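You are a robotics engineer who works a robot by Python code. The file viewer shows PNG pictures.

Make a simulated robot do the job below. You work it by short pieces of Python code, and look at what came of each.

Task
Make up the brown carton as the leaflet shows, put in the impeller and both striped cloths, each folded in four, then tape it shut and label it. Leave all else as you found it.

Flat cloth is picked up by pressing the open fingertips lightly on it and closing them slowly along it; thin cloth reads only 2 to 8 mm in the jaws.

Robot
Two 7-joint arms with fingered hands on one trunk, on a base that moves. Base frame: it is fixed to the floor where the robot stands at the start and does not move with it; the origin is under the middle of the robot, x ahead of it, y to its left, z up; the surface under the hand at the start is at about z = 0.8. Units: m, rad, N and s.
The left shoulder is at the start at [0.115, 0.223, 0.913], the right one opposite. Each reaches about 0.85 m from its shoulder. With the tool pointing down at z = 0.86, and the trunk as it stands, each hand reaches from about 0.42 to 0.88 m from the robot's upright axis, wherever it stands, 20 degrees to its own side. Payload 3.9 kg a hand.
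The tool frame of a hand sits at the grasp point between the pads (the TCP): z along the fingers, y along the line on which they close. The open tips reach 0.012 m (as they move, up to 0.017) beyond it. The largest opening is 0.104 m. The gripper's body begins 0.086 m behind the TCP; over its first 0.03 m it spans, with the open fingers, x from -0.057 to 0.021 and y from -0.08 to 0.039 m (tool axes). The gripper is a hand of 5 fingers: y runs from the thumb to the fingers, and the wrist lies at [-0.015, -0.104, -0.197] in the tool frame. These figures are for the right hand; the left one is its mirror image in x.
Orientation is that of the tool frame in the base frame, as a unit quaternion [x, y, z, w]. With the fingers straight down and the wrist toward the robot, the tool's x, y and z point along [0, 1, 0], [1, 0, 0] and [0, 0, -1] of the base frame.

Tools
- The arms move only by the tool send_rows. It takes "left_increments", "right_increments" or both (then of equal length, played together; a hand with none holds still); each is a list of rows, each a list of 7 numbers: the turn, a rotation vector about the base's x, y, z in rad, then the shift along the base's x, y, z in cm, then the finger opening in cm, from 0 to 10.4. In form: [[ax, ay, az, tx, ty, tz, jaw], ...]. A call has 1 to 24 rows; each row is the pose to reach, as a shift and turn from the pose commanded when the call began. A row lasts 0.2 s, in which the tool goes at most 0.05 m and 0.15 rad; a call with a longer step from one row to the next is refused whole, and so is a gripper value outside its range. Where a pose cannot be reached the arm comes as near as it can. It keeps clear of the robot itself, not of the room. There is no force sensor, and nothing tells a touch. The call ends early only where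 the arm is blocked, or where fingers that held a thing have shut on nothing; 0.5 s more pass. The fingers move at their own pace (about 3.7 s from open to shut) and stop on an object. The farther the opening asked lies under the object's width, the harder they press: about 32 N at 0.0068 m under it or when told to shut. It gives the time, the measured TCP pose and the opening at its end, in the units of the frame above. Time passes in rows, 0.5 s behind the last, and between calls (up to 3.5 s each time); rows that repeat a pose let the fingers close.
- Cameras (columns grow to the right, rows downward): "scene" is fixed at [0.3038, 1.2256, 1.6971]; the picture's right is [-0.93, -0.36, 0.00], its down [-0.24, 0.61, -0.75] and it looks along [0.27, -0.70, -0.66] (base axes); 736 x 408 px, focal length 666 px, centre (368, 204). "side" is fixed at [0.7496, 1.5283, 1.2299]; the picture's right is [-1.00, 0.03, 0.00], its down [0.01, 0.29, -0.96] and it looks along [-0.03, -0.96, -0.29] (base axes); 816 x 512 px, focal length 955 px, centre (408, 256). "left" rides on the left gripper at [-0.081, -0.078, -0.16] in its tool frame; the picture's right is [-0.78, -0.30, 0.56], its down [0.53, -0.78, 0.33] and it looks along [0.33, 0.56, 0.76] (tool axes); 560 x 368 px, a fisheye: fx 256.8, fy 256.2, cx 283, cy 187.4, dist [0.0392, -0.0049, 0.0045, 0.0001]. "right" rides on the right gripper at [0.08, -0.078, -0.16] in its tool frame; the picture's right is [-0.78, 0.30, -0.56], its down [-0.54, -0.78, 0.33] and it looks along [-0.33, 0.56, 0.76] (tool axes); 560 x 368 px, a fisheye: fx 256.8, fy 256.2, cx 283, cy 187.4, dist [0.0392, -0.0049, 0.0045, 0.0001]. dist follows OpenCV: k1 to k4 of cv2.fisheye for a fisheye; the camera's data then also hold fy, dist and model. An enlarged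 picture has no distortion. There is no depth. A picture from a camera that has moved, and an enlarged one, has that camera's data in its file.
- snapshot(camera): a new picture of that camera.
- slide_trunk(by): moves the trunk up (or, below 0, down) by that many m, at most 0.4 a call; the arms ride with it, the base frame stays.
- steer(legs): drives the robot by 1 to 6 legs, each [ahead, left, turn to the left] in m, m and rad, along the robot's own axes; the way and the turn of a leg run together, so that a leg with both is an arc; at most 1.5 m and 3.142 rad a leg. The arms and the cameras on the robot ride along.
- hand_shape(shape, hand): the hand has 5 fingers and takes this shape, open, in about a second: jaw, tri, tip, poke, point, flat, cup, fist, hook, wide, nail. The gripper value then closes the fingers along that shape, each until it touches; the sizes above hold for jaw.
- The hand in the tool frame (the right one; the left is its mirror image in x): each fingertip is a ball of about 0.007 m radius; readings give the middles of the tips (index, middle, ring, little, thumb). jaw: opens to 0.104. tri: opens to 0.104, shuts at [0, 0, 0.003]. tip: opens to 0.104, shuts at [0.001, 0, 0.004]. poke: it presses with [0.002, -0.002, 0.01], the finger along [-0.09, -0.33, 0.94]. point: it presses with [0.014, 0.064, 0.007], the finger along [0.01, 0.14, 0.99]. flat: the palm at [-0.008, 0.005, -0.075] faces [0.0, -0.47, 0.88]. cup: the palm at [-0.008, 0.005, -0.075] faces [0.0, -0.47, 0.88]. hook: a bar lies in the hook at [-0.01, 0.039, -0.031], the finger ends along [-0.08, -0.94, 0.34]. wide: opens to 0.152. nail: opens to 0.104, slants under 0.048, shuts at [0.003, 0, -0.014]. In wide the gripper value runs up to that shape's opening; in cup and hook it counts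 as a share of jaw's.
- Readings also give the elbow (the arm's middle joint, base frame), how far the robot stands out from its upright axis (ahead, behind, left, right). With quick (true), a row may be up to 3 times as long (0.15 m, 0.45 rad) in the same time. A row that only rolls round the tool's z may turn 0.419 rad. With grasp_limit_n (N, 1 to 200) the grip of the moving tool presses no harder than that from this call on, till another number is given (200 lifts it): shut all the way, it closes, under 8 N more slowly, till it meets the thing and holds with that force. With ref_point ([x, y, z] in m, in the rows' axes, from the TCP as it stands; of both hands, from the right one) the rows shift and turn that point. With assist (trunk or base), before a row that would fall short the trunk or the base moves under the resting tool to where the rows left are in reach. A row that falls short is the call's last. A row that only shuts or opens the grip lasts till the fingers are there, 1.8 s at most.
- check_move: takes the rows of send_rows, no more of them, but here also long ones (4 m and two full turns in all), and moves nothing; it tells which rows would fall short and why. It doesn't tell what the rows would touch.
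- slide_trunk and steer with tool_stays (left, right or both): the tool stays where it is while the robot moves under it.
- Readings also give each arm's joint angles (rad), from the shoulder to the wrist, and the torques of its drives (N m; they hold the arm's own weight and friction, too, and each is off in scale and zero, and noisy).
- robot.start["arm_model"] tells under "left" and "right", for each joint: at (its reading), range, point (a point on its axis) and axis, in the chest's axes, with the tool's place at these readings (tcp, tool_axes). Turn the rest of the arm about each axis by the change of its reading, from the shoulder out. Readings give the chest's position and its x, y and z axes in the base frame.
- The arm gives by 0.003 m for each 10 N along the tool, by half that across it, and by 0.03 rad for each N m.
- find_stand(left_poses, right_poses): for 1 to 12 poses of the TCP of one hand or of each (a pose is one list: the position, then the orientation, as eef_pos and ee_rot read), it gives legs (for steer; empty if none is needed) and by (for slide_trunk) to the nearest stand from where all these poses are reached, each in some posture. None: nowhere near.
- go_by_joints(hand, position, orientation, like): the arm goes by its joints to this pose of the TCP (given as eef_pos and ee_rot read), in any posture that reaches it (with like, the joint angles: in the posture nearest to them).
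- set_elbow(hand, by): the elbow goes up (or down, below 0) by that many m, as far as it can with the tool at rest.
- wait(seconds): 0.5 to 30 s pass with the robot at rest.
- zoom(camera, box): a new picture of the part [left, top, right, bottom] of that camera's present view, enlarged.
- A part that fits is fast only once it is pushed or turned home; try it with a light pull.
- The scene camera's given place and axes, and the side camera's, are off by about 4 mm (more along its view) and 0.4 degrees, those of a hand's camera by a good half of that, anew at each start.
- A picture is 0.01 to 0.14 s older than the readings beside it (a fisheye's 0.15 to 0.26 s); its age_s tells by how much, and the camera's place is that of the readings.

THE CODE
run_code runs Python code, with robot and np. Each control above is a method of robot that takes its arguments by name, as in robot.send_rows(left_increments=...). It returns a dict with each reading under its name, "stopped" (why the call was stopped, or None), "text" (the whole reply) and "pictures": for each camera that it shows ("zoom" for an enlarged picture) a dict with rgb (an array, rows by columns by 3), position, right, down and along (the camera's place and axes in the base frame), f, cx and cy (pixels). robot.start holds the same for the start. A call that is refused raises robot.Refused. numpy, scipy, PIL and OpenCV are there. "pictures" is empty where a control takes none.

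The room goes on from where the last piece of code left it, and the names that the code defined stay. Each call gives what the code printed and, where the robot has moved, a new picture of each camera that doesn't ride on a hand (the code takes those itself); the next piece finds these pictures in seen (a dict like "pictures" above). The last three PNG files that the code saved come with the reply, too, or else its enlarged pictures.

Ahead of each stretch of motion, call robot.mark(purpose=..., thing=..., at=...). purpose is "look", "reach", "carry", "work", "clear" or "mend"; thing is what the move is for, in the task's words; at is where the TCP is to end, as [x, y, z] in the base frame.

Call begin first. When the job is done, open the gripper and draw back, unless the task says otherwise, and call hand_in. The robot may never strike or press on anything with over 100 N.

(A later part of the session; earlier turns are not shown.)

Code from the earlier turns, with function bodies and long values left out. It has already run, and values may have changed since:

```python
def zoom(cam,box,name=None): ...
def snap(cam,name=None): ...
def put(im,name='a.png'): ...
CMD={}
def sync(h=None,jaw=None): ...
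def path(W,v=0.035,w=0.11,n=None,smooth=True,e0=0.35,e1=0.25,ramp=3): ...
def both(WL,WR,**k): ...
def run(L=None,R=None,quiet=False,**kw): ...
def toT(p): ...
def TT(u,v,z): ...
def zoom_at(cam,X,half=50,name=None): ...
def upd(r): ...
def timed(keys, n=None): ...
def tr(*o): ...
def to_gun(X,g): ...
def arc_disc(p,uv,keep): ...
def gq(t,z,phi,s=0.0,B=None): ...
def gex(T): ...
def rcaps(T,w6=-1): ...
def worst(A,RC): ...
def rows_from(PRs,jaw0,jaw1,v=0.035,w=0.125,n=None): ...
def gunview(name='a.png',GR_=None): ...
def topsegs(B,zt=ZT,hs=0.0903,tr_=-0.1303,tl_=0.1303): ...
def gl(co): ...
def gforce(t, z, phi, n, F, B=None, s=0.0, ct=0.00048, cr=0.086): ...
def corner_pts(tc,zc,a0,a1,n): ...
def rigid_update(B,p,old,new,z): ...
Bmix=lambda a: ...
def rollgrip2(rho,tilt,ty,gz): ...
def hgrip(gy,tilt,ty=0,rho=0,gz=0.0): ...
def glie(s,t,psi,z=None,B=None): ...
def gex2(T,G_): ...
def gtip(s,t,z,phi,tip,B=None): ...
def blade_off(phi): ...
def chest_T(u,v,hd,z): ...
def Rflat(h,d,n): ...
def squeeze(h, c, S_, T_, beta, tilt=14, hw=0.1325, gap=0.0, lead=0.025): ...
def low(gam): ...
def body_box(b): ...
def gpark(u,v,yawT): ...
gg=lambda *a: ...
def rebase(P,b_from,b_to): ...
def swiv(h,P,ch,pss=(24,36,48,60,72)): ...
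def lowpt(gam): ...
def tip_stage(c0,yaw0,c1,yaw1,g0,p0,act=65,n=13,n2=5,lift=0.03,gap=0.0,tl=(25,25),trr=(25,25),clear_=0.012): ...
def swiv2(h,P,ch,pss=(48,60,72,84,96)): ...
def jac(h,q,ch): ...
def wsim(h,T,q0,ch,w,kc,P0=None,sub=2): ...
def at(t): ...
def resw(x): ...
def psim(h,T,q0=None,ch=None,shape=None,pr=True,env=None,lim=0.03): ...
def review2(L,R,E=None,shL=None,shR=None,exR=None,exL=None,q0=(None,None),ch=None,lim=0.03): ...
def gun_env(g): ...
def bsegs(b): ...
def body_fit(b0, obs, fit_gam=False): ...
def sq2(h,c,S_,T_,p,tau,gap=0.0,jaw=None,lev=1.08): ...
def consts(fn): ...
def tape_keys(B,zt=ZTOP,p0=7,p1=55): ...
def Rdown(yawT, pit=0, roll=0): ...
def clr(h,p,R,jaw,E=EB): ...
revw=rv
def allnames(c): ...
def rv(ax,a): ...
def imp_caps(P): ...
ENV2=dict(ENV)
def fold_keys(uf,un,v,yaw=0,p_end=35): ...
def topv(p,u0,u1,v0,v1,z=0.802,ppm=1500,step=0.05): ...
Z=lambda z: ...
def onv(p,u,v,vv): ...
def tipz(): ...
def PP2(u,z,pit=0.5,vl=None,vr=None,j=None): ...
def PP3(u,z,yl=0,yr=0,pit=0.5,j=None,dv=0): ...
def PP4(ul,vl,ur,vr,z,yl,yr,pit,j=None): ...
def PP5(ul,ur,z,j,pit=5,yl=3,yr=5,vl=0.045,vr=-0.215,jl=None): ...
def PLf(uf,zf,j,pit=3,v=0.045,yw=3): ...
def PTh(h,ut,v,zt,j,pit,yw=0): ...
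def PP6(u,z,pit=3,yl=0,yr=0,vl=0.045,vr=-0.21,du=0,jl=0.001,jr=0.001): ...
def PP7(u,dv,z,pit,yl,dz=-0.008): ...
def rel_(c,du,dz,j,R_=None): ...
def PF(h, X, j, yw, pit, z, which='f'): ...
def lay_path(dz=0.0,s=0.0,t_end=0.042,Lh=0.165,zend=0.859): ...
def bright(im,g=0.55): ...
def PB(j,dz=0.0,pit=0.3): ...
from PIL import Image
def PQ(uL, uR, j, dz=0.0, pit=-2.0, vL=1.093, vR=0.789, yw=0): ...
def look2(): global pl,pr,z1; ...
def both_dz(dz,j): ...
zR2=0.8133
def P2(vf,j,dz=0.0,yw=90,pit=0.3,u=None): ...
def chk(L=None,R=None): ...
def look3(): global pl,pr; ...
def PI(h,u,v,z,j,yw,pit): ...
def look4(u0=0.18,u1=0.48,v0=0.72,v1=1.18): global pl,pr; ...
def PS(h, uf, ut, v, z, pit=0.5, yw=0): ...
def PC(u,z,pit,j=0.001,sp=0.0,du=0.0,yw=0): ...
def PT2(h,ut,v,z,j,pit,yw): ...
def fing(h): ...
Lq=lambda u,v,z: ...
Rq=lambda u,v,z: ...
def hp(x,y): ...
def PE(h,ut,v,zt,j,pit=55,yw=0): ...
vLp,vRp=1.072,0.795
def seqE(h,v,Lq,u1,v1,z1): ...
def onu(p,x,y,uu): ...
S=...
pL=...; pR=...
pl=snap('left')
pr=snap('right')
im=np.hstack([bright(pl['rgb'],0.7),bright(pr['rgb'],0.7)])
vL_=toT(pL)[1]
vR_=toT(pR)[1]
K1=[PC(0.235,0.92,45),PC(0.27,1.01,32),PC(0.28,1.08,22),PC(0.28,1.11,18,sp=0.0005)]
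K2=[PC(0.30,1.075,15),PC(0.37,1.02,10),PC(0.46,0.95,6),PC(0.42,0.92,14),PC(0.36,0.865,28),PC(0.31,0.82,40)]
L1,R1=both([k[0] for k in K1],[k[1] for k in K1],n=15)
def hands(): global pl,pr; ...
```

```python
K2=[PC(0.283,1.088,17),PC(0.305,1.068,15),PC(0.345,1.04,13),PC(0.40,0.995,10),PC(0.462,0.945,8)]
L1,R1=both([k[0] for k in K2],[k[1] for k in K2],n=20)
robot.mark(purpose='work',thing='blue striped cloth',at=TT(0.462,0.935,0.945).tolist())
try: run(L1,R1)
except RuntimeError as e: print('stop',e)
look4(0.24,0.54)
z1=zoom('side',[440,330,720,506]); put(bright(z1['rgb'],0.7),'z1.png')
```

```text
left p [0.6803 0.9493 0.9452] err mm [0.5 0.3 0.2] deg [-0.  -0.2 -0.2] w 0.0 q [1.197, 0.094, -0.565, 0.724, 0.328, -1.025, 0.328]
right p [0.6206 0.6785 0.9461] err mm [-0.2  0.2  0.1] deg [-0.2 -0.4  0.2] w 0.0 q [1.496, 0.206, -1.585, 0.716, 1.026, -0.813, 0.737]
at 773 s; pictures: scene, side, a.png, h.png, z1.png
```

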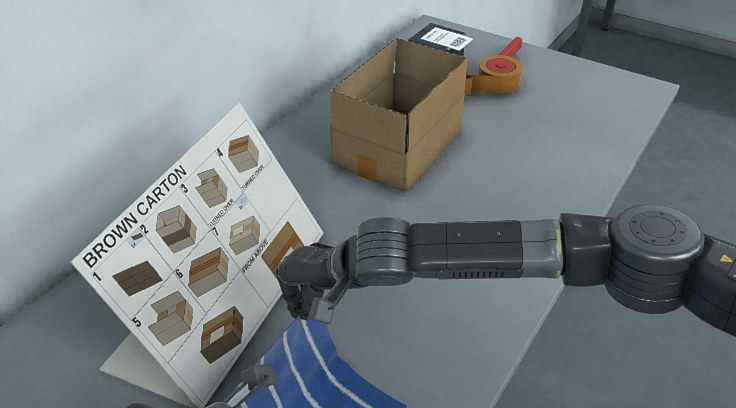

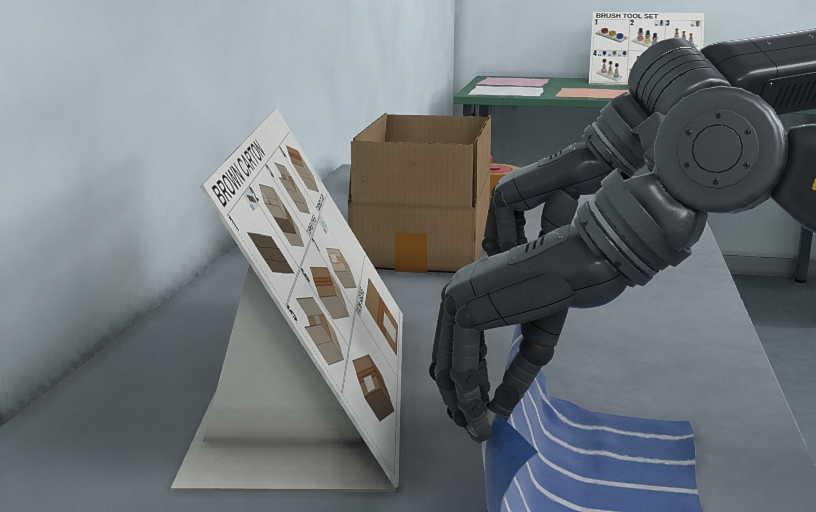

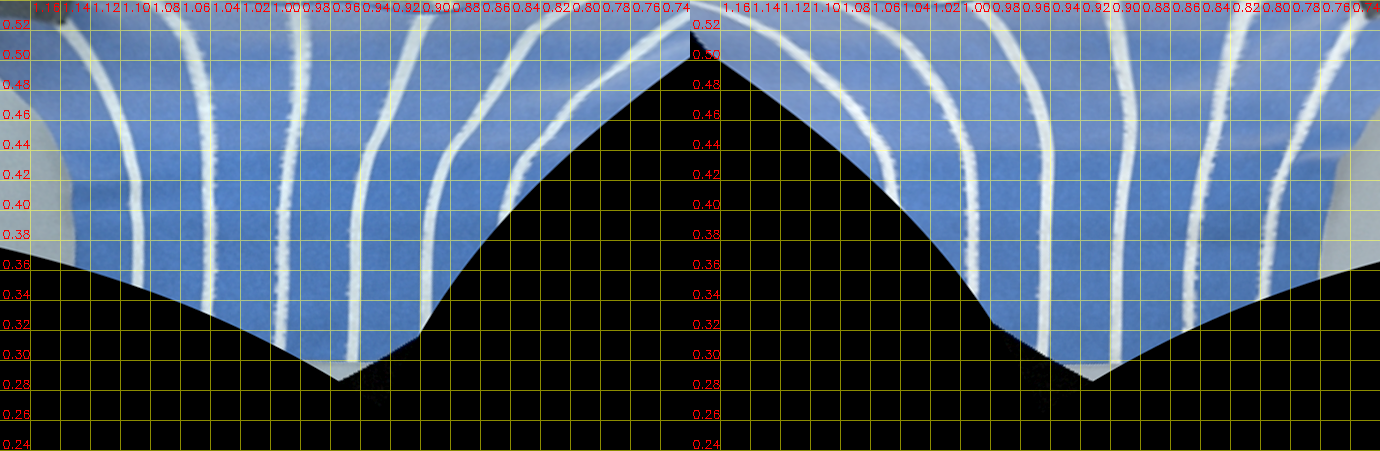

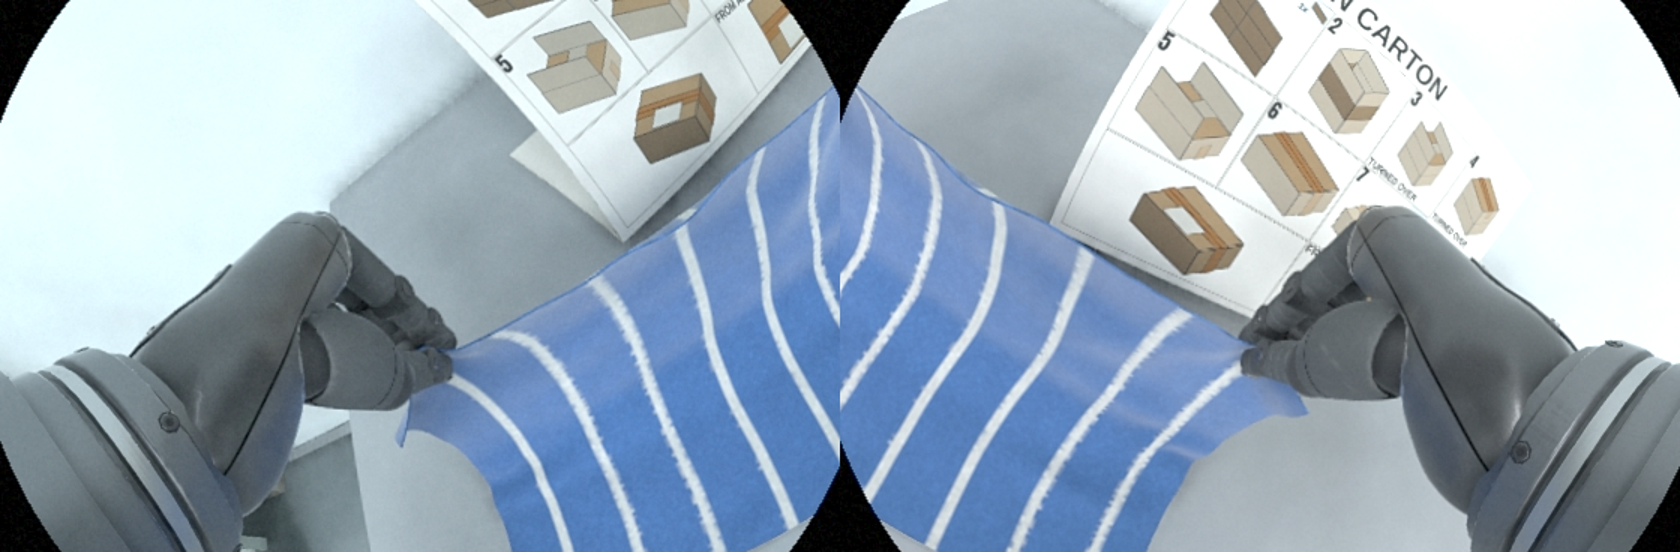

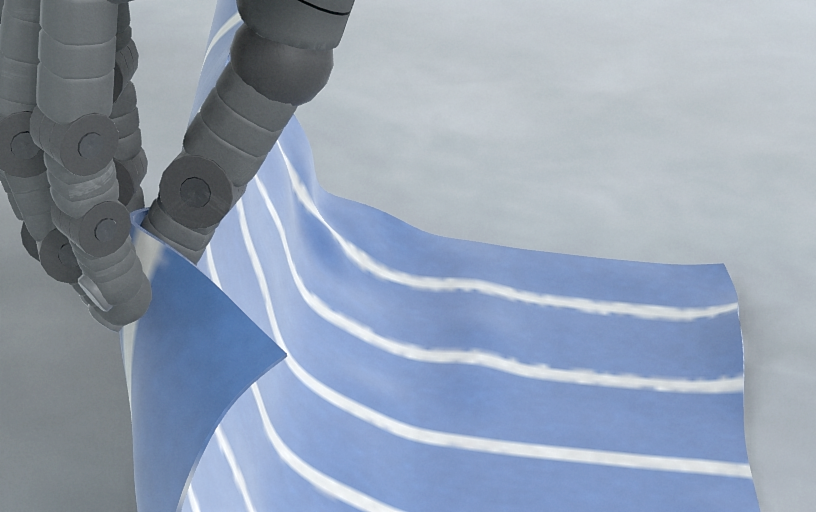

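```python
K2=[PC(0.428,0.943,10),PC(0.385,0.905,18),PC(0.349,0.872,27),PC(0.327,0.85,33)]
L1,R1=both([k[0] for k in K2],[k[1] for k in K2],n=15)
robot.mark(purpose='work',thing='blue striped cloth',at=TT(0.327,0.935,0.85).tolist())
try: run(L1,R1)
except RuntimeError as e: print('stop',e)
look4(0.24,0.54)
z1=zoom('side',[500,340,760,503]); put(bright(z1['rgb'],0.7),'z1.png')
```

```text
left p [0.5474 0.978  0.8501] err mm [-0.5  0.3  0.1] deg [ 0.2 -0.1  0. ] w 0.0 q [0.44, 0.326, -0.564, 1.609, -0.284, -0.785, 0.812]
right p [0.4878 0.7072 0.8515] err mm [-1.1  0.1  0.5] deg [0.1 0.  0.1] w 0.0 q [1.161, 0.581, -1.696, 1.6, -0.183, -1.04, 1.773]
at 777 s; pictures: scene, side, a.png, h.png, z1.png
```

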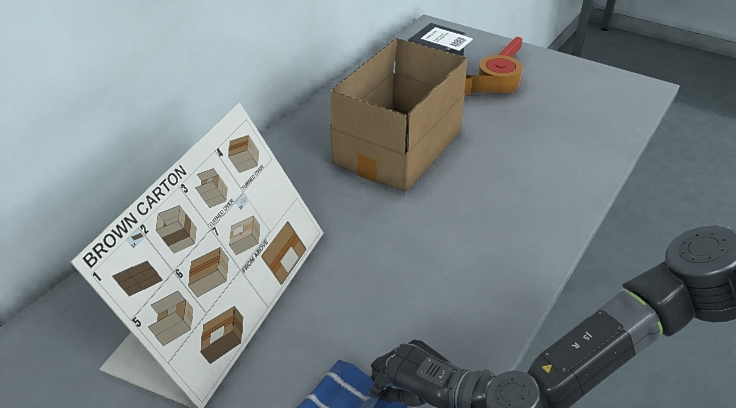

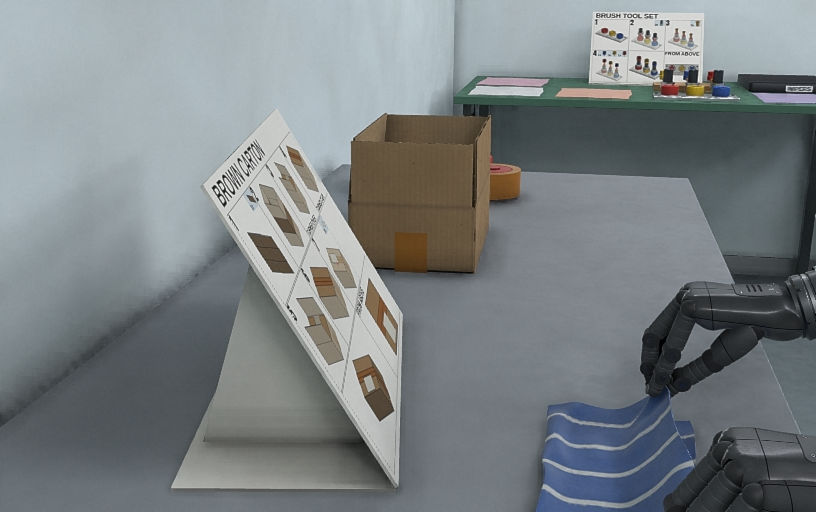

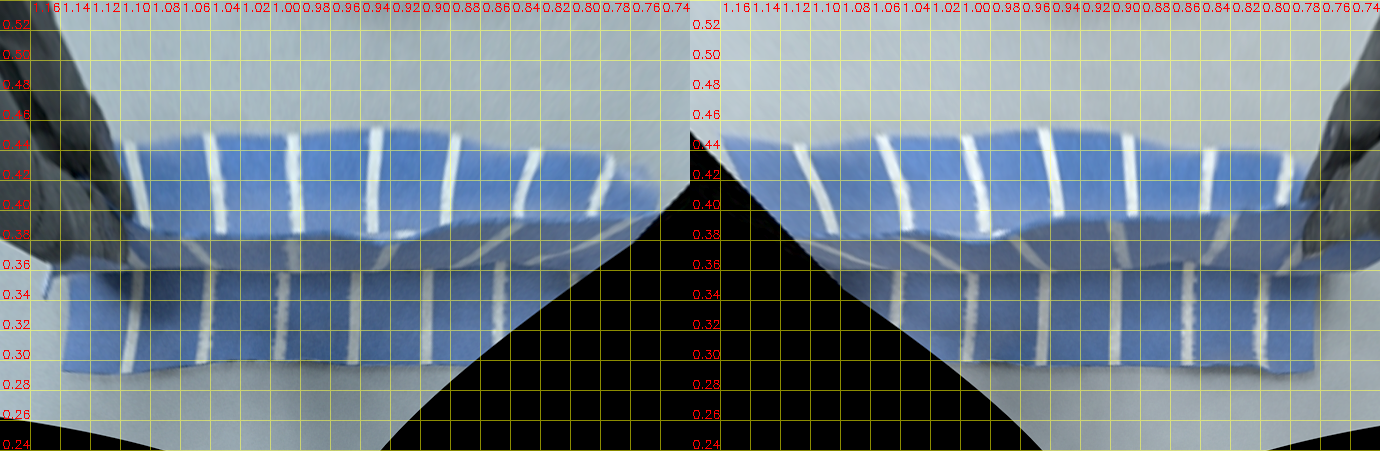

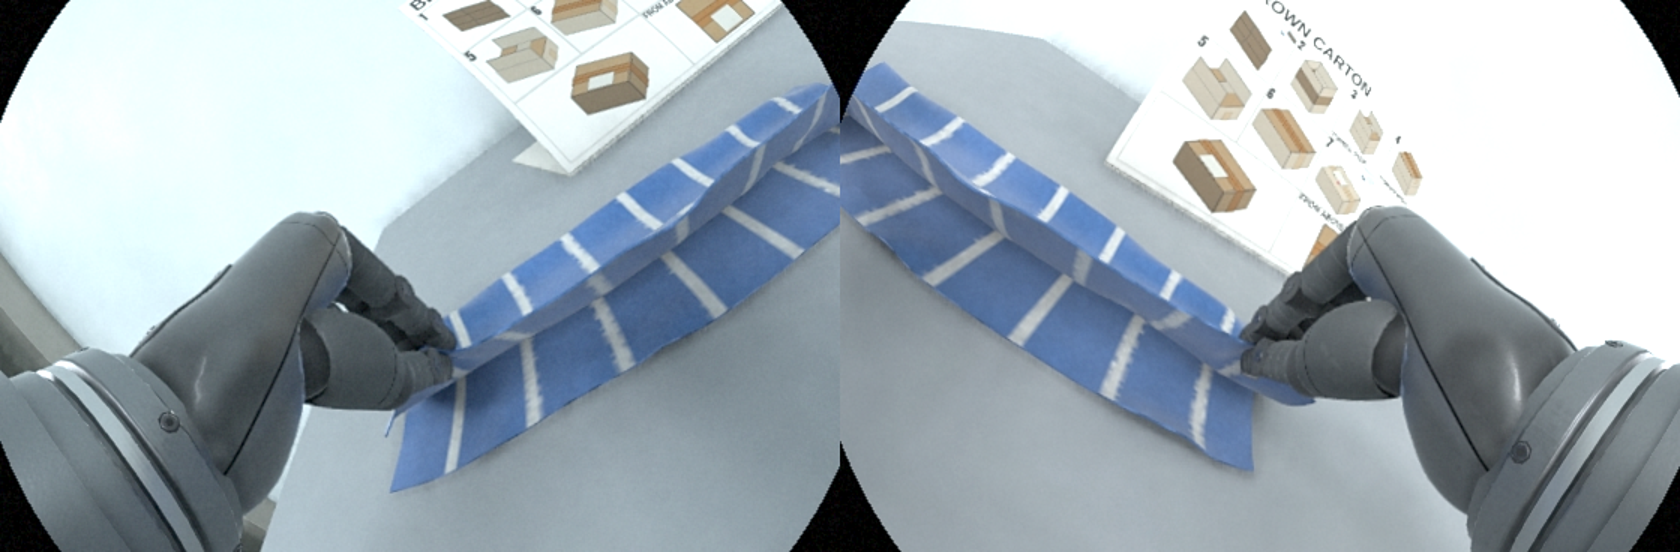

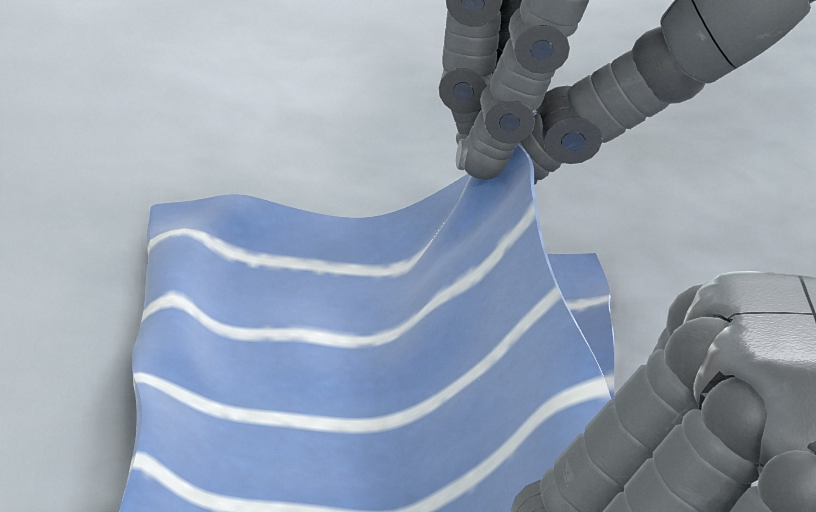

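```python
zl=zoom('left',[230,210,350,330]); zr=zoom('right',[230,210,350,330]); put(np.hstack([bright(zl['rgb'],0.6),bright(zr['rgb'],0.6)]),'z3.png')
z2=zoom('scene',[300,335,433,408]); put(bright(z2['rgb'],0.6),'z2.png')
```

```text
at 777 s; pictures: z3.png, z2.png
```

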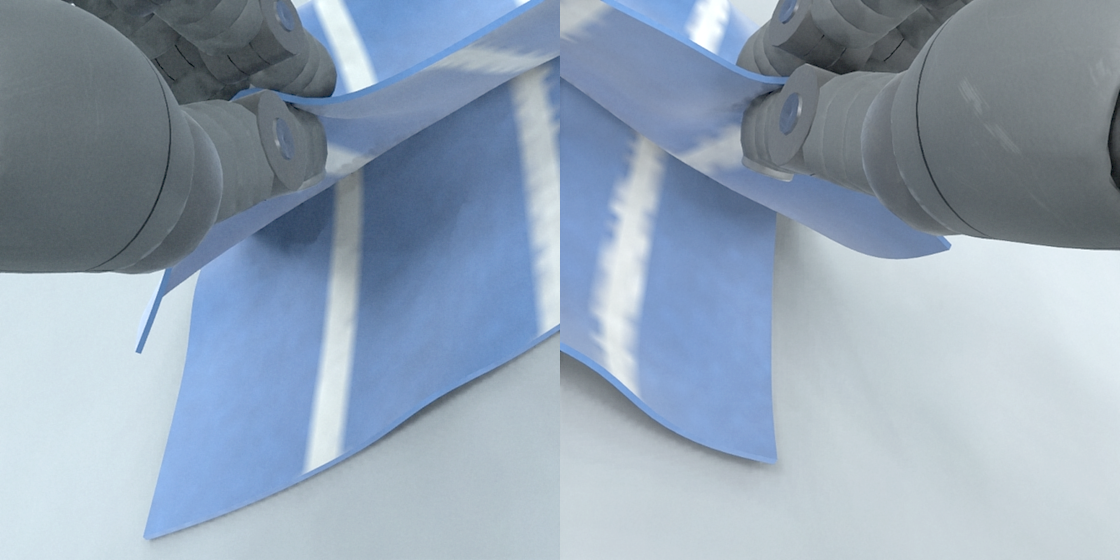

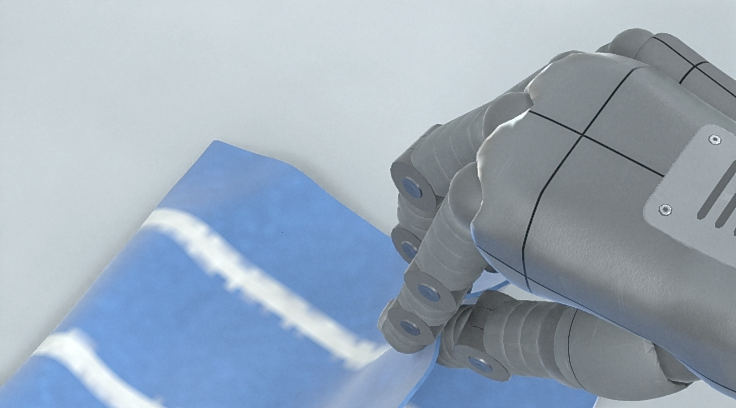

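```python
def PV(u,z,pit,j=0.001,dv=0.0,sp=0.0,du=0.0,yw=0): return (TT(u,vL_+dv+sp,z),Rdown(-yw,pit),j),(TT(u+du,vR_+dv-sp,z+0.001),Rdown(yw,pit),j)
keys=[(4,PV(0.309,0.838,40,dv=0.018)),(8,PV(0.306,0.8195,45,dv=0.009)),(9,PV(0.306,0.8195,45,dv=0.009)),(11,PV(0.305,0.824,45,0.014,dv=0.009)),(13,PV(0.285,0.827,45,0.02,dv=0.009)),(15,PV(0.268,0.845,40,0.027,dv=0.009))]
L1=timed([(0,CMD['left'])]+[(r,k[0]) for r,k in keys]); R1=timed([(0,CMD['right'])]+[(r,k[1]) for r,k in keys])
L1+=timed([(0,L1[-1]),(9,(TT(0.33,1.13,0.93),Rdown(-8,12),0.03))]); R1+=timed([(0,R1[-1]),(9,(TT(0.33,0.82,0.92),Rdown(20,10),0.029))])
o=revw(L1,R1,ENV2)
robot.mark(purpose='work',thing='blue striped cloth',at=TT(0.306,0.943,0.82).tolist())
try:
    run(L1[:9],R1[:9])
    robot.mark(purpose='clear',thing='blue striped cloth',at=TT(0.33,0.97,0.925).tolist())
    run(L1[9:],R1[9:])
except RuntimeError as e: print('stop',e)
look4(0.24,0.54)
```

```text
left n 24 ikerr 0.0000 margin 0.61 (J2 row 8) elbow z min 0.877 q [ 0.79  0.54 -0.59  1.59  0.52 -1.17  0.41] {'table': (0.003, 7)}
right n 24 ikerr 0.0000 margin 0.74 (J4 row 16) elbow z min 1.017 q [ 1.49  0.58 -1.71  1.5   0.86 -0.74  0.92] {'table': (0.004, 7)}
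 arms 0.077 row 6 chest 0.225 steps [0.019, 0.084] [0.016, 0.104]
  near: table:L 0.003@9, table:R 0.004@9
left p [0.5283 0.9909 0.819 ] err mm [-1.  -0.1 -0.5] deg [ 0.1 -0.2  0.1] w 0.0 q [0.216, 0.216, -0.403, 1.56, -0.792, -0.445, 1.073]
right p [0.4703 0.7207 0.8209] err mm [0.  0.3 0.4] deg [-0.1  0.1  0. ] w 0.0 q [1.012, 0.529, -1.742, 1.536, -0.579, -1.159, 1.998]
left p [0.5629 1.0345 0.9304] err mm [-0.2  0.7  0.4] deg [ 0.1 -0.2  0. ] w 0.0296 q [0.798, 0.553, -0.604, 1.606, 0.518, -1.171, 0.428]
right p [0.4967 0.7305 0.9197] err mm [-0.4 -0.4 -0.3] deg [-0.2 -0.3 -0.1] w 0.0304 q [1.58, 0.574, -1.848, 1.515, 0.857, -0.686, 1.021]
at 783 s; pictures: scene, side, a.png, h.png
```

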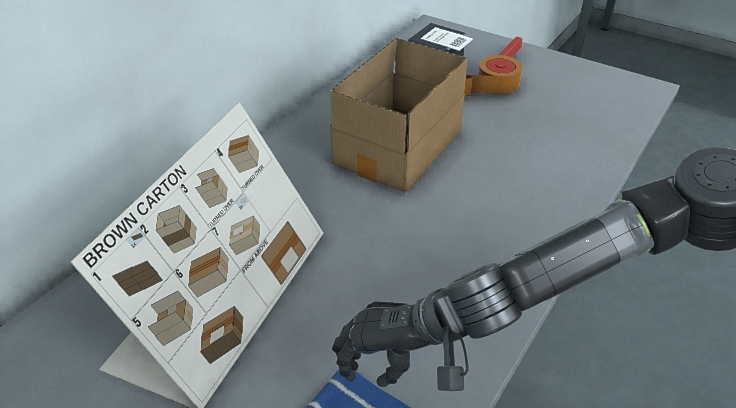

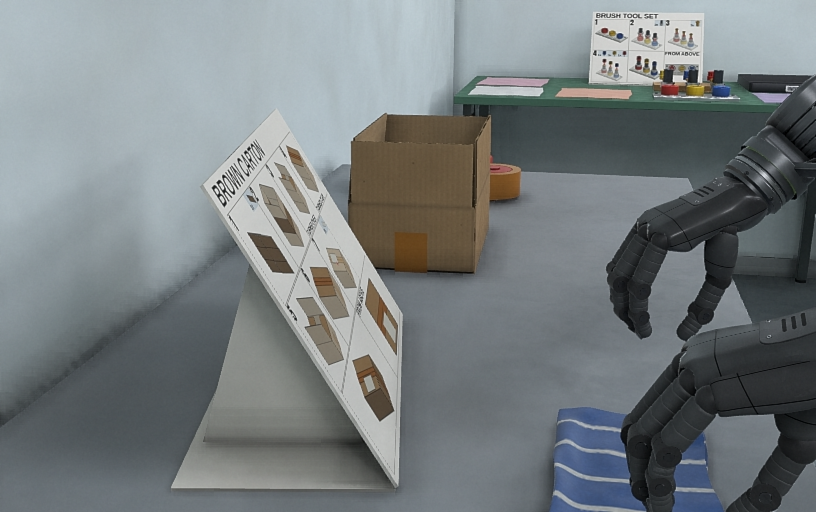

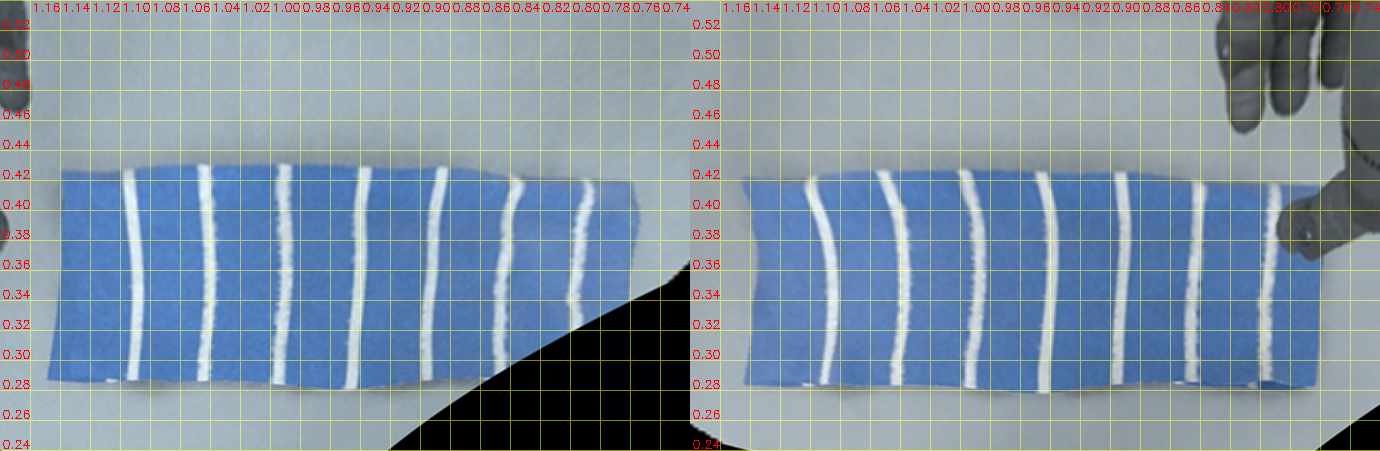

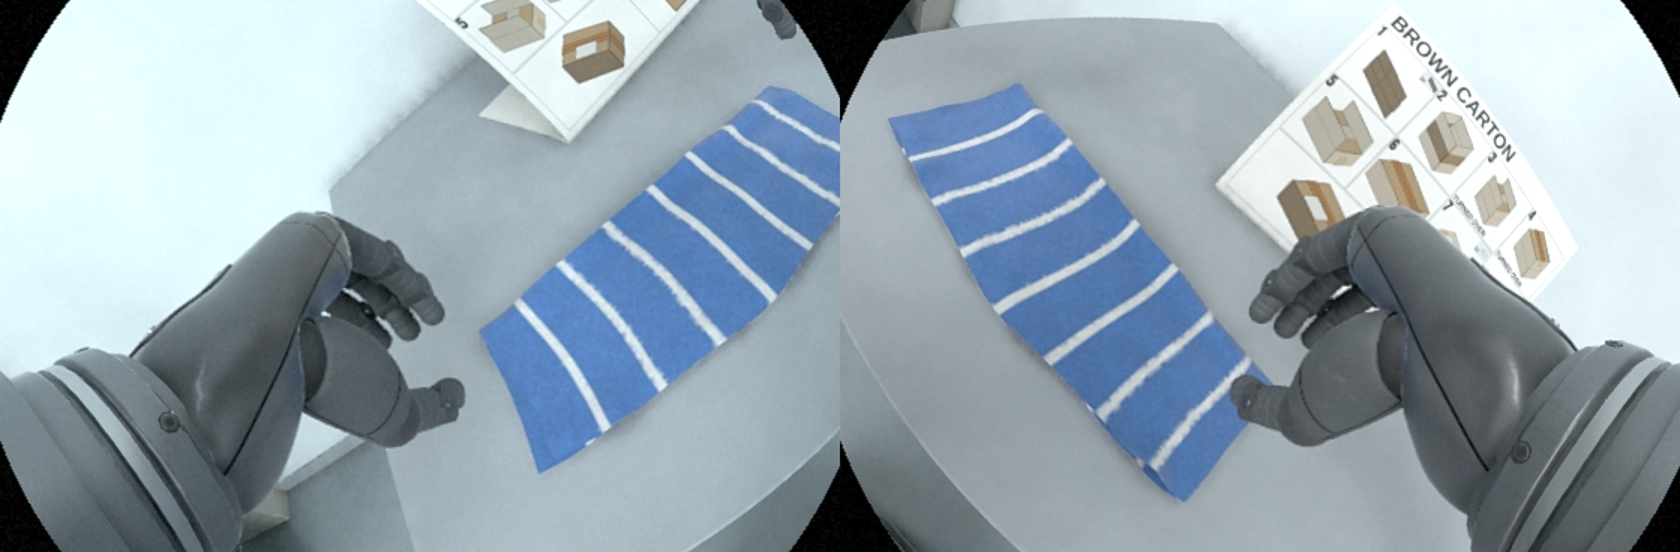

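```python
UC,VC=0.352,0.948
def P3(vt,j,dz=0.0,yw=90,pit=1.0): return PF('right',TT(UC,vt,0),j,yw,pit,zR2+dz,'t')
A=[(TT(0.345,0.89,0.90),Rdown(60,4),0.028),P3(VC-0.0215,0.028,0.04),P3(VC-0.0215,0.028,0.012)]
Lp=[(TT(0.27,1.15,0.90),Rdown(-25,25),0.03)]
L1,R1=both(Lp,A)
o=revw(L1,R1,ENV2); chk(L1,R1)
```

```text
left n 15 ikerr 0.0000 margin 0.73 (J4 row 14) elbow z min 0.989 q [ 0.49  0.83 -0.55  1.78  0.81 -0.66  0.15] {}
right n 15 ikerr 0.2648 margin -1.11 (J4 row 11) elbow z min 1.094 q [ 1.28 -0.05 -1.34  0.35  1.9  -1.16 -1.39] {'table': (0.014, 14)}
 arms 0.137 row 12 chest 0.295 steps [0.006, 0.031] [0.017, 0.108]
  near: table:R 0.014@14
right hand would fall short: row 11, 12, 13, 14, 15 (row 11: the arm is stretched; short by 0.005 m and 0.035 rad; the last pose is in reach with the trunk moved by -0.2 m; with assist the robot looks for a place from which the rows are in reach)
left fingertips at the last pose, as now bent (base frame): [[0.522, 1.048, 0.906], [0.532, 1.062, 0.906], [0.541, 1.076, 0.91], [0.548, 1.09, 0.921], [0.493, 1.078, 0.888]]
right fingertips at the last pose, as now bent (base frame): [[0.544, 0.874, 0.822], [0.561, 0.871, 0.822], [0.578, 0.867, 0.826], [0.593, 0.866, 0.838], [0.541, 0.83, 0.822]]
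at 783 s; pictures: scene, side
```

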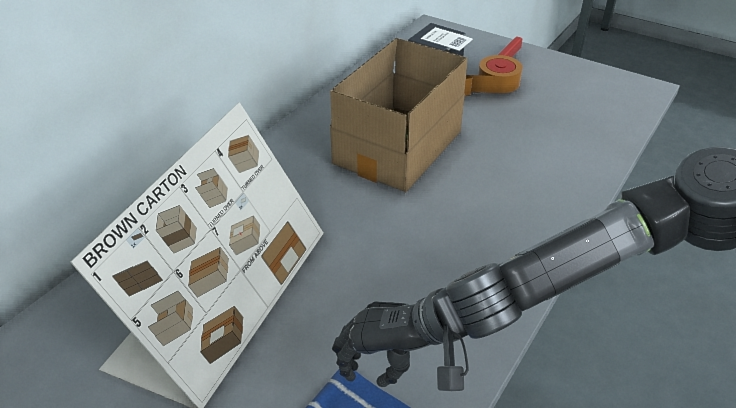

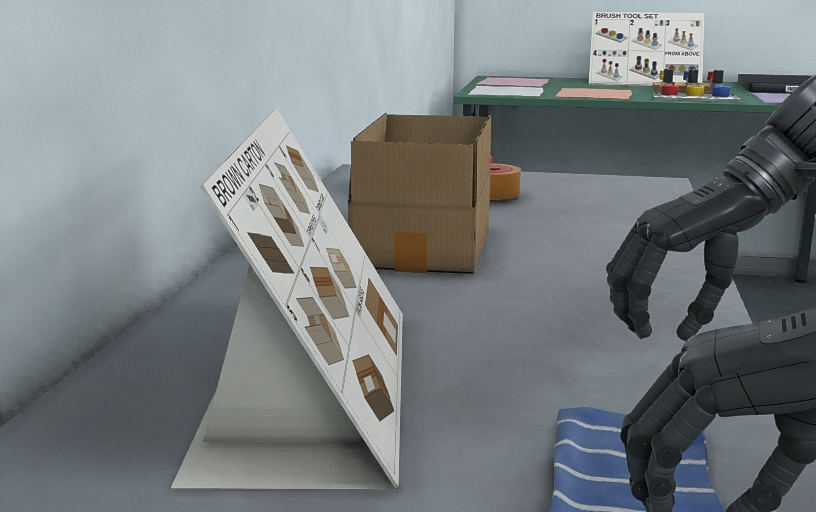

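```python
robot.mark(purpose='reach',thing='blue striped cloth',at=TT(UC,VC,0.825).tolist())
r=robot.steer(legs=[[0.11,0,0]]); upd(r); sync()
A=[(TT(0.385,0.89,0.90),Rdown(60,4),0.028),P3(VC-0.0215,0.028,0.04),P3(VC-0.0215,0.028,0.012)]
Lp=[(TT(0.30,1.125,0.885),Rdown(-8,40),0.03)]
L1,R1=both(Lp,A)
o=revw(L1,R1,ENV2)
run(L1,R1); tipz()
def look5():
    global pl,pr,zl,zr
    pl=snap('left'); pr=snap('right')
    zl=zoom_at('left',TT(0.30,VC,0.815),50); zr=zoom('right',[130,130,330,330])
    put(np.hstack([bright(zl['rgb'],0.7),bright(zr['rgb'],0.7)]),'h.png')
    b=topv(pr,0.24,0.48,0.72,1.18,0.804,1500,0.02); put(bright(b,0.75),'a.png')
look5()
```

```text
left n 15 ikerr 0.0000 margin 0.39 (J4 row 14) elbow z min 0.921 q [-0.03  0.62 -0.35  2.13 -0.24 -0.63  0.8 ] {}
right n 15 ikerr 0.0000 margin 0.63 (J2 row 14) elbow z min 1.096 q [ 1.3   0.23 -1.6   1.01  1.94 -0.9  -1.02] {'table': (0.014, 14)}
 arms 0.109 row 12 chest 0.166 steps [0.012, 0.04] [0.019, 0.108]
  near: table:R 0.014@14
left p [0.5338 1.0349 0.8852] err mm [ 1.  -0.4  0.2] deg [0.  0.1 0.1] w 0.0296 q [-0.024, 0.62, -0.361, 2.129, -0.243, -0.637, 0.812]
right p [0.5465 0.8509 0.8259] err mm [ 0.6 -0.5  0.6] deg [ 0. -0.  0.] w 0.0304 q [1.323, 0.232, -1.653, 1.011, 1.998, -0.88, -1.038]
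left z idx/mid/ring/thumb [0.896  0.8957 0.8988 0.8686] u [0.3199 0.3211 0.3217 0.2861] v [1.1167 1.1324 1.1503 1.127 ] w 0.0296
right z idx/mid/ring/thumb [0.8219 0.8227 0.8258 0.8226] u [0.3469 0.3638 0.3812 0.353 ] v [0.9687 0.9699 0.9697 0.926 ] w 0.0304
at 789 s; pictures: scene, side, h.png, a.png
```

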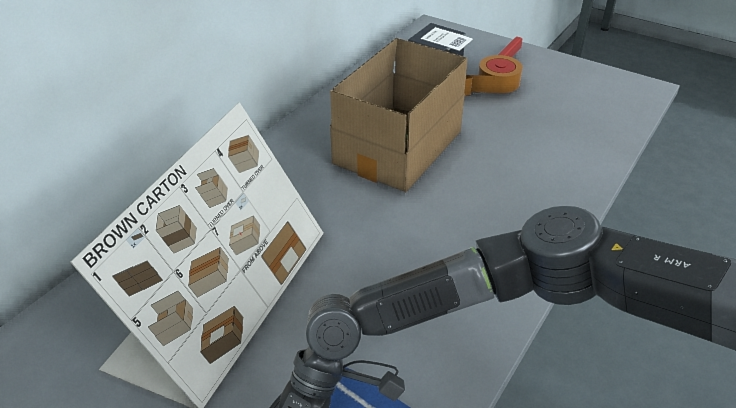

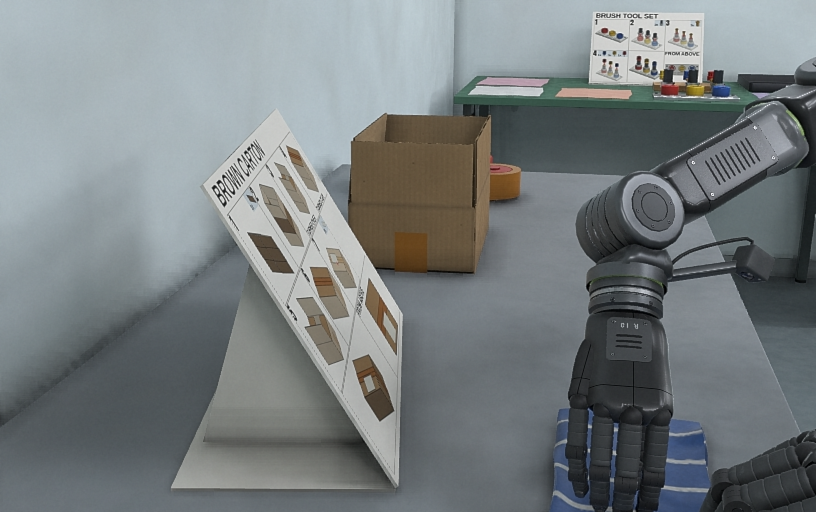

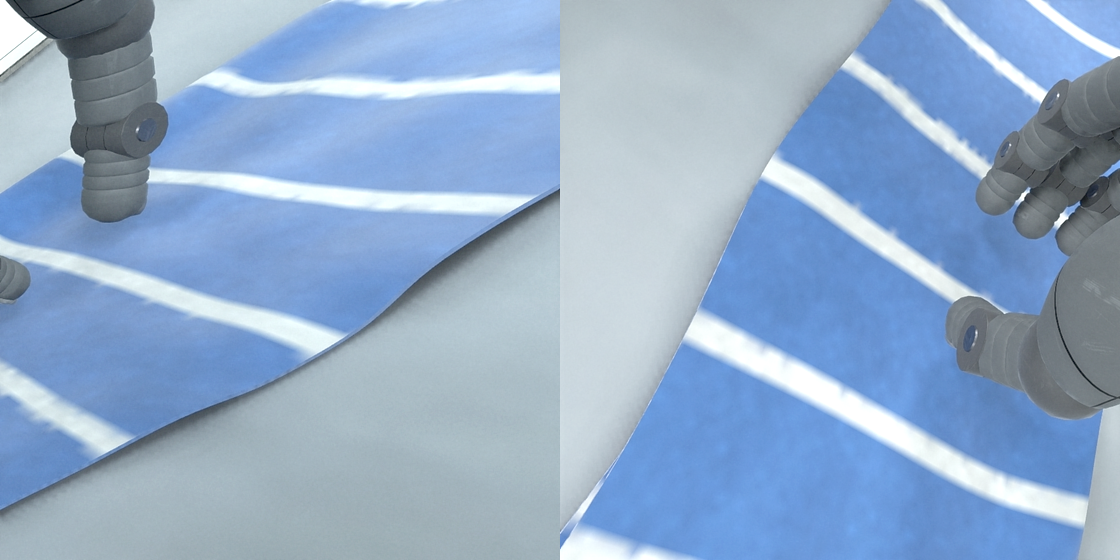

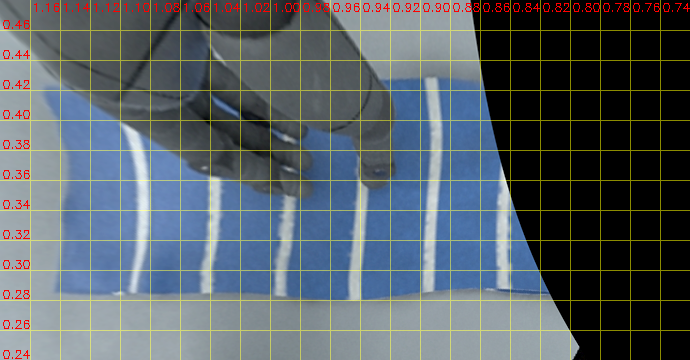

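```python
VC=0.946; vt=VC-0.0215
robot.mark(purpose='work',thing='blue striped cloth',at=TT(UC,0.939,0.812).tolist())
R1=[P3(vt,0.028,0.005,pit=1.5),P3(vt,0.028,-0.0015,pit=1.5),P3(vt,0.028,-0.0015,pit=1.5)]+[P3(vt,j,-0.0015,pit=1.5) for j in (0.0245,0.021,0.0175,0.014)]
try: run(None,R1)
except RuntimeError as e: print('stop',e)
tipz(); look5()
```

```text
left p [0.5334 1.0349 0.885 ] err mm [ 0.6 -0.4  0. ] deg [-0.1  0.2  0.1] w 0.0296 q [-0.024, 0.62, -0.361, 2.129, -0.243, -0.637, 0.812]
right p [0.5447 0.843  0.8127] err mm [0.7 0.3 0.9] deg [ 0.2 -0.1  0.1] w 0.0168 q [1.288, 0.246, -1.634, 0.998, 1.998, -0.874, -1.08]
left z idx/mid/ring/thumb [0.8958 0.8955 0.8985 0.8684] u [0.3195 0.3208 0.3213 0.2856] v [1.1166 1.1323 1.1502 1.1269] w 0.0296
right z idx/mid/ring/thumb [0.8107 0.8101 0.8129 0.814 ] u [0.3461 0.3631 0.3804 0.351 ] v [0.9506 0.9527 0.952  0.9343] w 0.0168
at 791 s; pictures: scene, side, h.png, a.png
```

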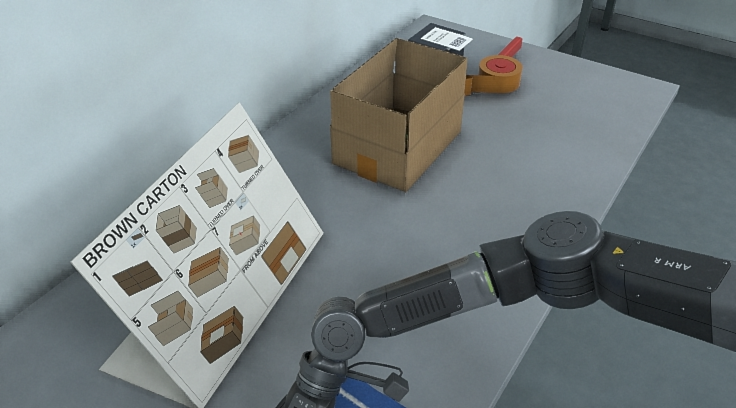

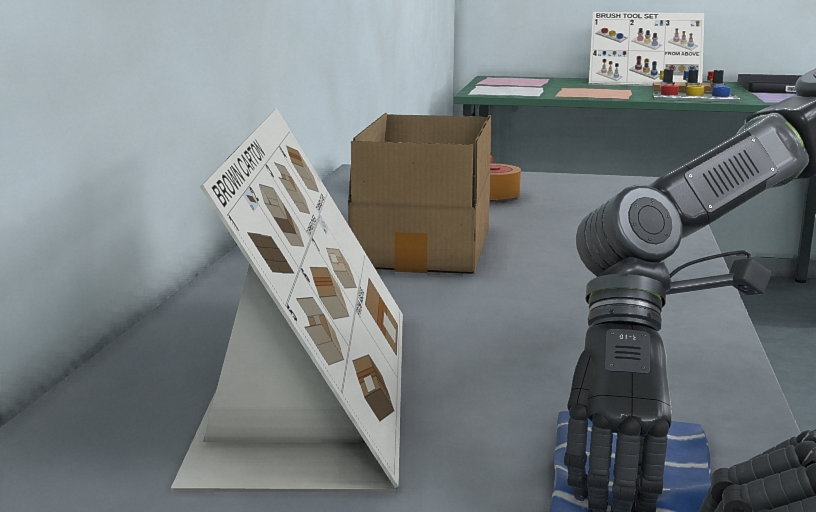

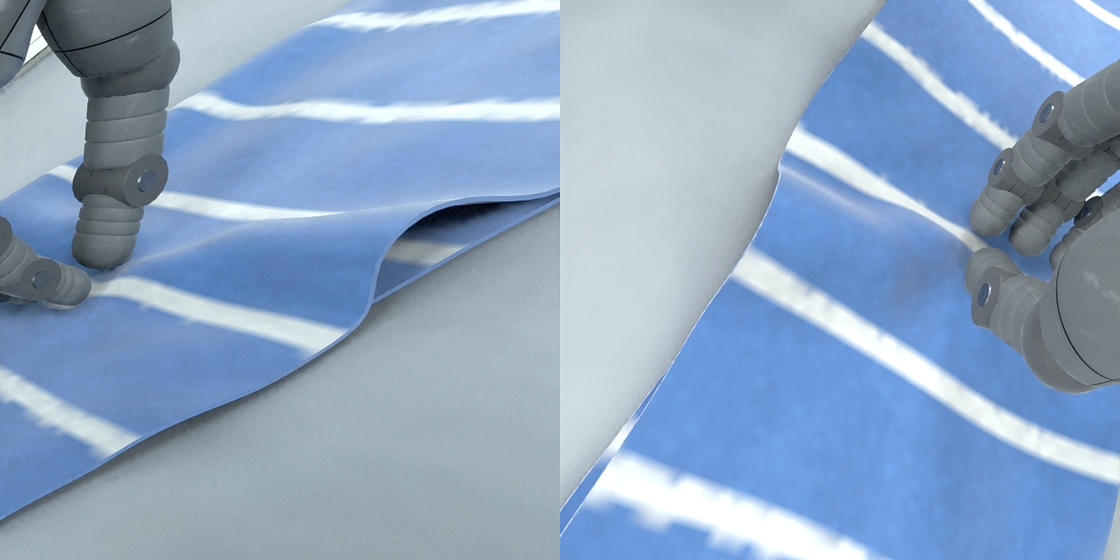

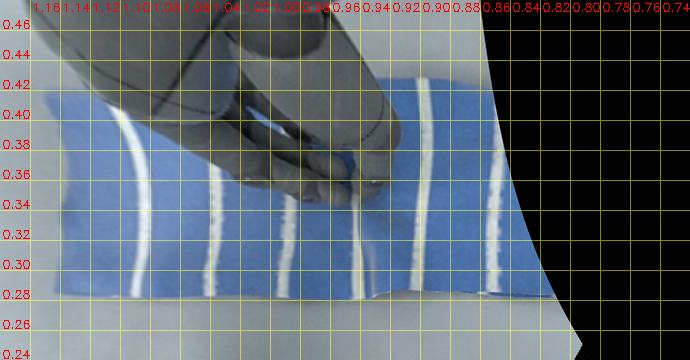

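```python
robot.mark(purpose='work',thing='blue striped cloth',at=TT(0.365,0.68,0.812).tolist())
p0,R0,_=CMD['right']
def PW(u,v,yw,z=0.8108,j=0.10,pit=0.8): return (TT(u,v,z),Rdown(yw,pit),j)
Ra=timed([(0,CMD['right']),(2,(p0+Z(0.008),R0,0.024)),(4,(p0+Z(0.022),R0,0.034)),(16,PW(0.354,0.95,90,0.826)),(18,PW(0.354,0.95,90)),(19,PW(0.354,0.95,90))])
La=timed([(0,CMD['left']),(16,(TT(0.33,1.13,0.98),Rdown(-15,25),0.03)),(19,(TT(0.33,1.13,0.98),Rdown(-15,25),0.03))])
Rb=path([Ra[-1],PW(0.34,0.84,76),PW(0.345,0.74,45),PW(0.36,0.695,18),PW(0.365,0.68,0)],n=30)
o=revw(La+[La[-1]]*len(Rb),Ra+Rb,ENV2)
```

```text
left n 49 ikerr 0.0000 margin 0.33 (J4 row 8) elbow z min 0.922 q [ 0.52  0.87 -0.51  2.15  0.51 -1.04  0.61] {}
right n 49 ikerr 0.0000 margin 0.60 (J2 row 18) elbow z min 1.081 q [ 1.08  0.85 -1.44  1.65  0.63 -0.94  1.07] {'table': (-0.0, 17)}
 arms 0.121 row 4 chest 0.167 steps [0.009, 0.027] [0.02, 0.062]
  near: table:R -0.000@17
at 791 s; pictures: none, as the robot has not moved
```

```python
try:
    run(La,Ra); tipz()
    run(None,Rb[:15])
    pr=snap('right'); b=topv(pr,0.14,0.60,0.52,1.05,0.804,1200,0.02); put(bright(b,0.75),'a.png')
except RuntimeError as e: print('stop',e)
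```

```text
left p [0.5641 1.0333 0.9797] err mm [ 1.  -0.5 -0.3] deg [ 0.1 -0.2 -0.1] w 0.0296 q [0.506, 0.855, -0.492, 2.157, 0.497, -1.047, 0.599]
right p [0.5494 0.8531 0.8126] err mm [1.1 0.3 1.8] deg [0.1 0.2 0.1] w 0.0932 q [1.297, 0.206, -1.646, 0.958, 2.0, -0.881, -1.07]
left z idx/mid/ring/thumb [0.9851 0.9851 0.9886 0.9675] u [0.3507 0.3539 0.3574 0.3128] v [1.1187 1.1342 1.1516 1.1348] w 0.0296
right z idx/mid/ring/thumb [0.8101 0.81   0.8122 0.8099] u [0.3482 0.3663 0.3824 0.3552] v [1.0065 1.0079 1.0088 0.8928] w 0.0932
left p [0.564  1.0328 0.9802] err mm [ 0.9 -1.   0.2] deg [ 0.  -0.3 -0.1] w 0.0296 q [0.506, 0.855, -0.492, 2.157, 0.499, -1.047, 0.597]
right p [0.4954 0.6557 0.8122] err mm [0.5 0.  1.4] deg [ 0.2 -0.1  0.1] w 0.0896 q [1.463, 0.787, -1.963, 1.546, 1.524, -0.419, -0.066]
at 800 s; pictures: scene, side, a.png
```

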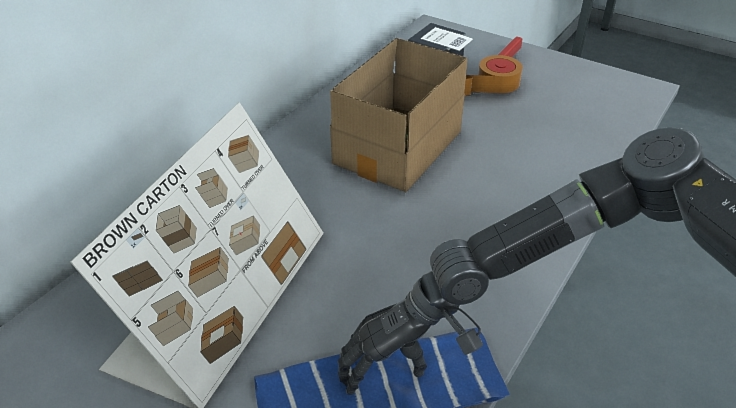

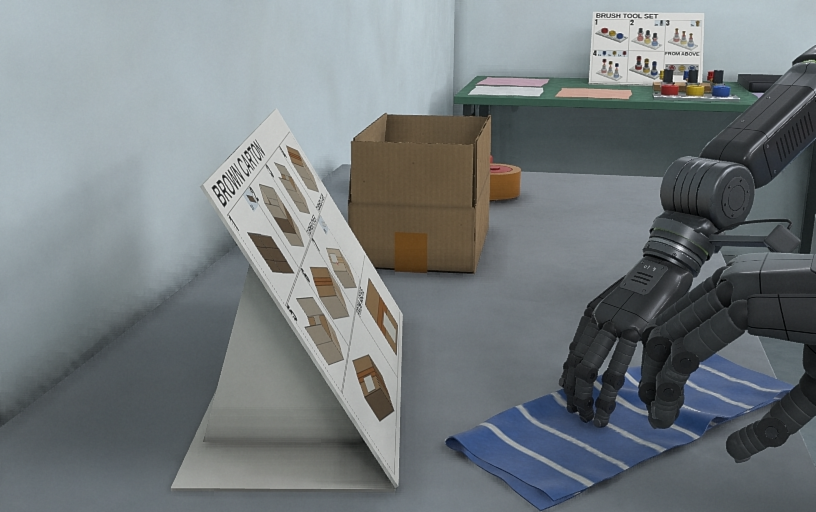

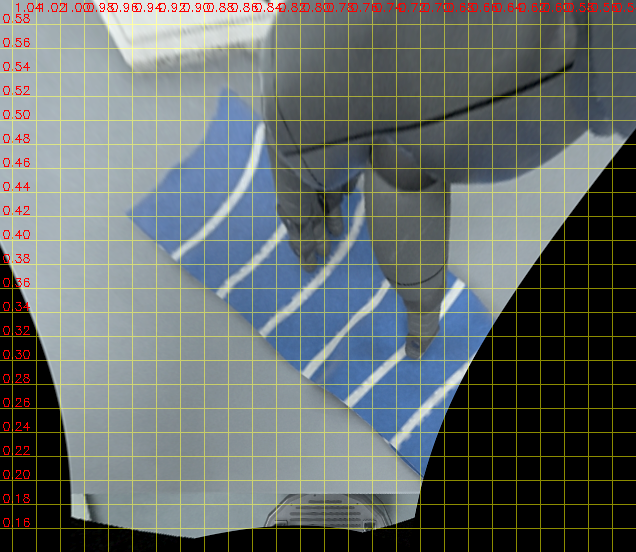

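```python
try: run(None,Rb[15:])
except RuntimeError as e: print('stop',e)
ps=snap('scene'); pr=snap('right')
a=topv(ps,0.12,0.60,0.52,0.86,0.804,1400,0.02); b=topv(pr,0.12,0.60,0.52,0.86,0.804,1400,0.02); put(np.hstack([bright(a,0.75),bright(b,0.75)]),'a.png')
z2=zoom('scene',[420,290,580,378]); put(bright(z2['rgb'],0.6),'z2.png')
```

```text
left p [0.5638 1.0328 0.9801] err mm [ 0.7 -1.   0.1] deg [ 0.  -0.3 -0.1] w 0.0296 q [0.506, 0.855, -0.492, 2.157, 0.499, -1.045, 0.597]
right p [0.5017 0.5861 0.8123] err mm [ 0.2 -0.5  1.5] deg [-0.1 -0.   0.1] w 0.0912 q [1.325, 0.852, -1.772, 1.658, 0.663, -0.848, 1.243]
at 808 s; pictures: scene, side, a.png, z2.png
```

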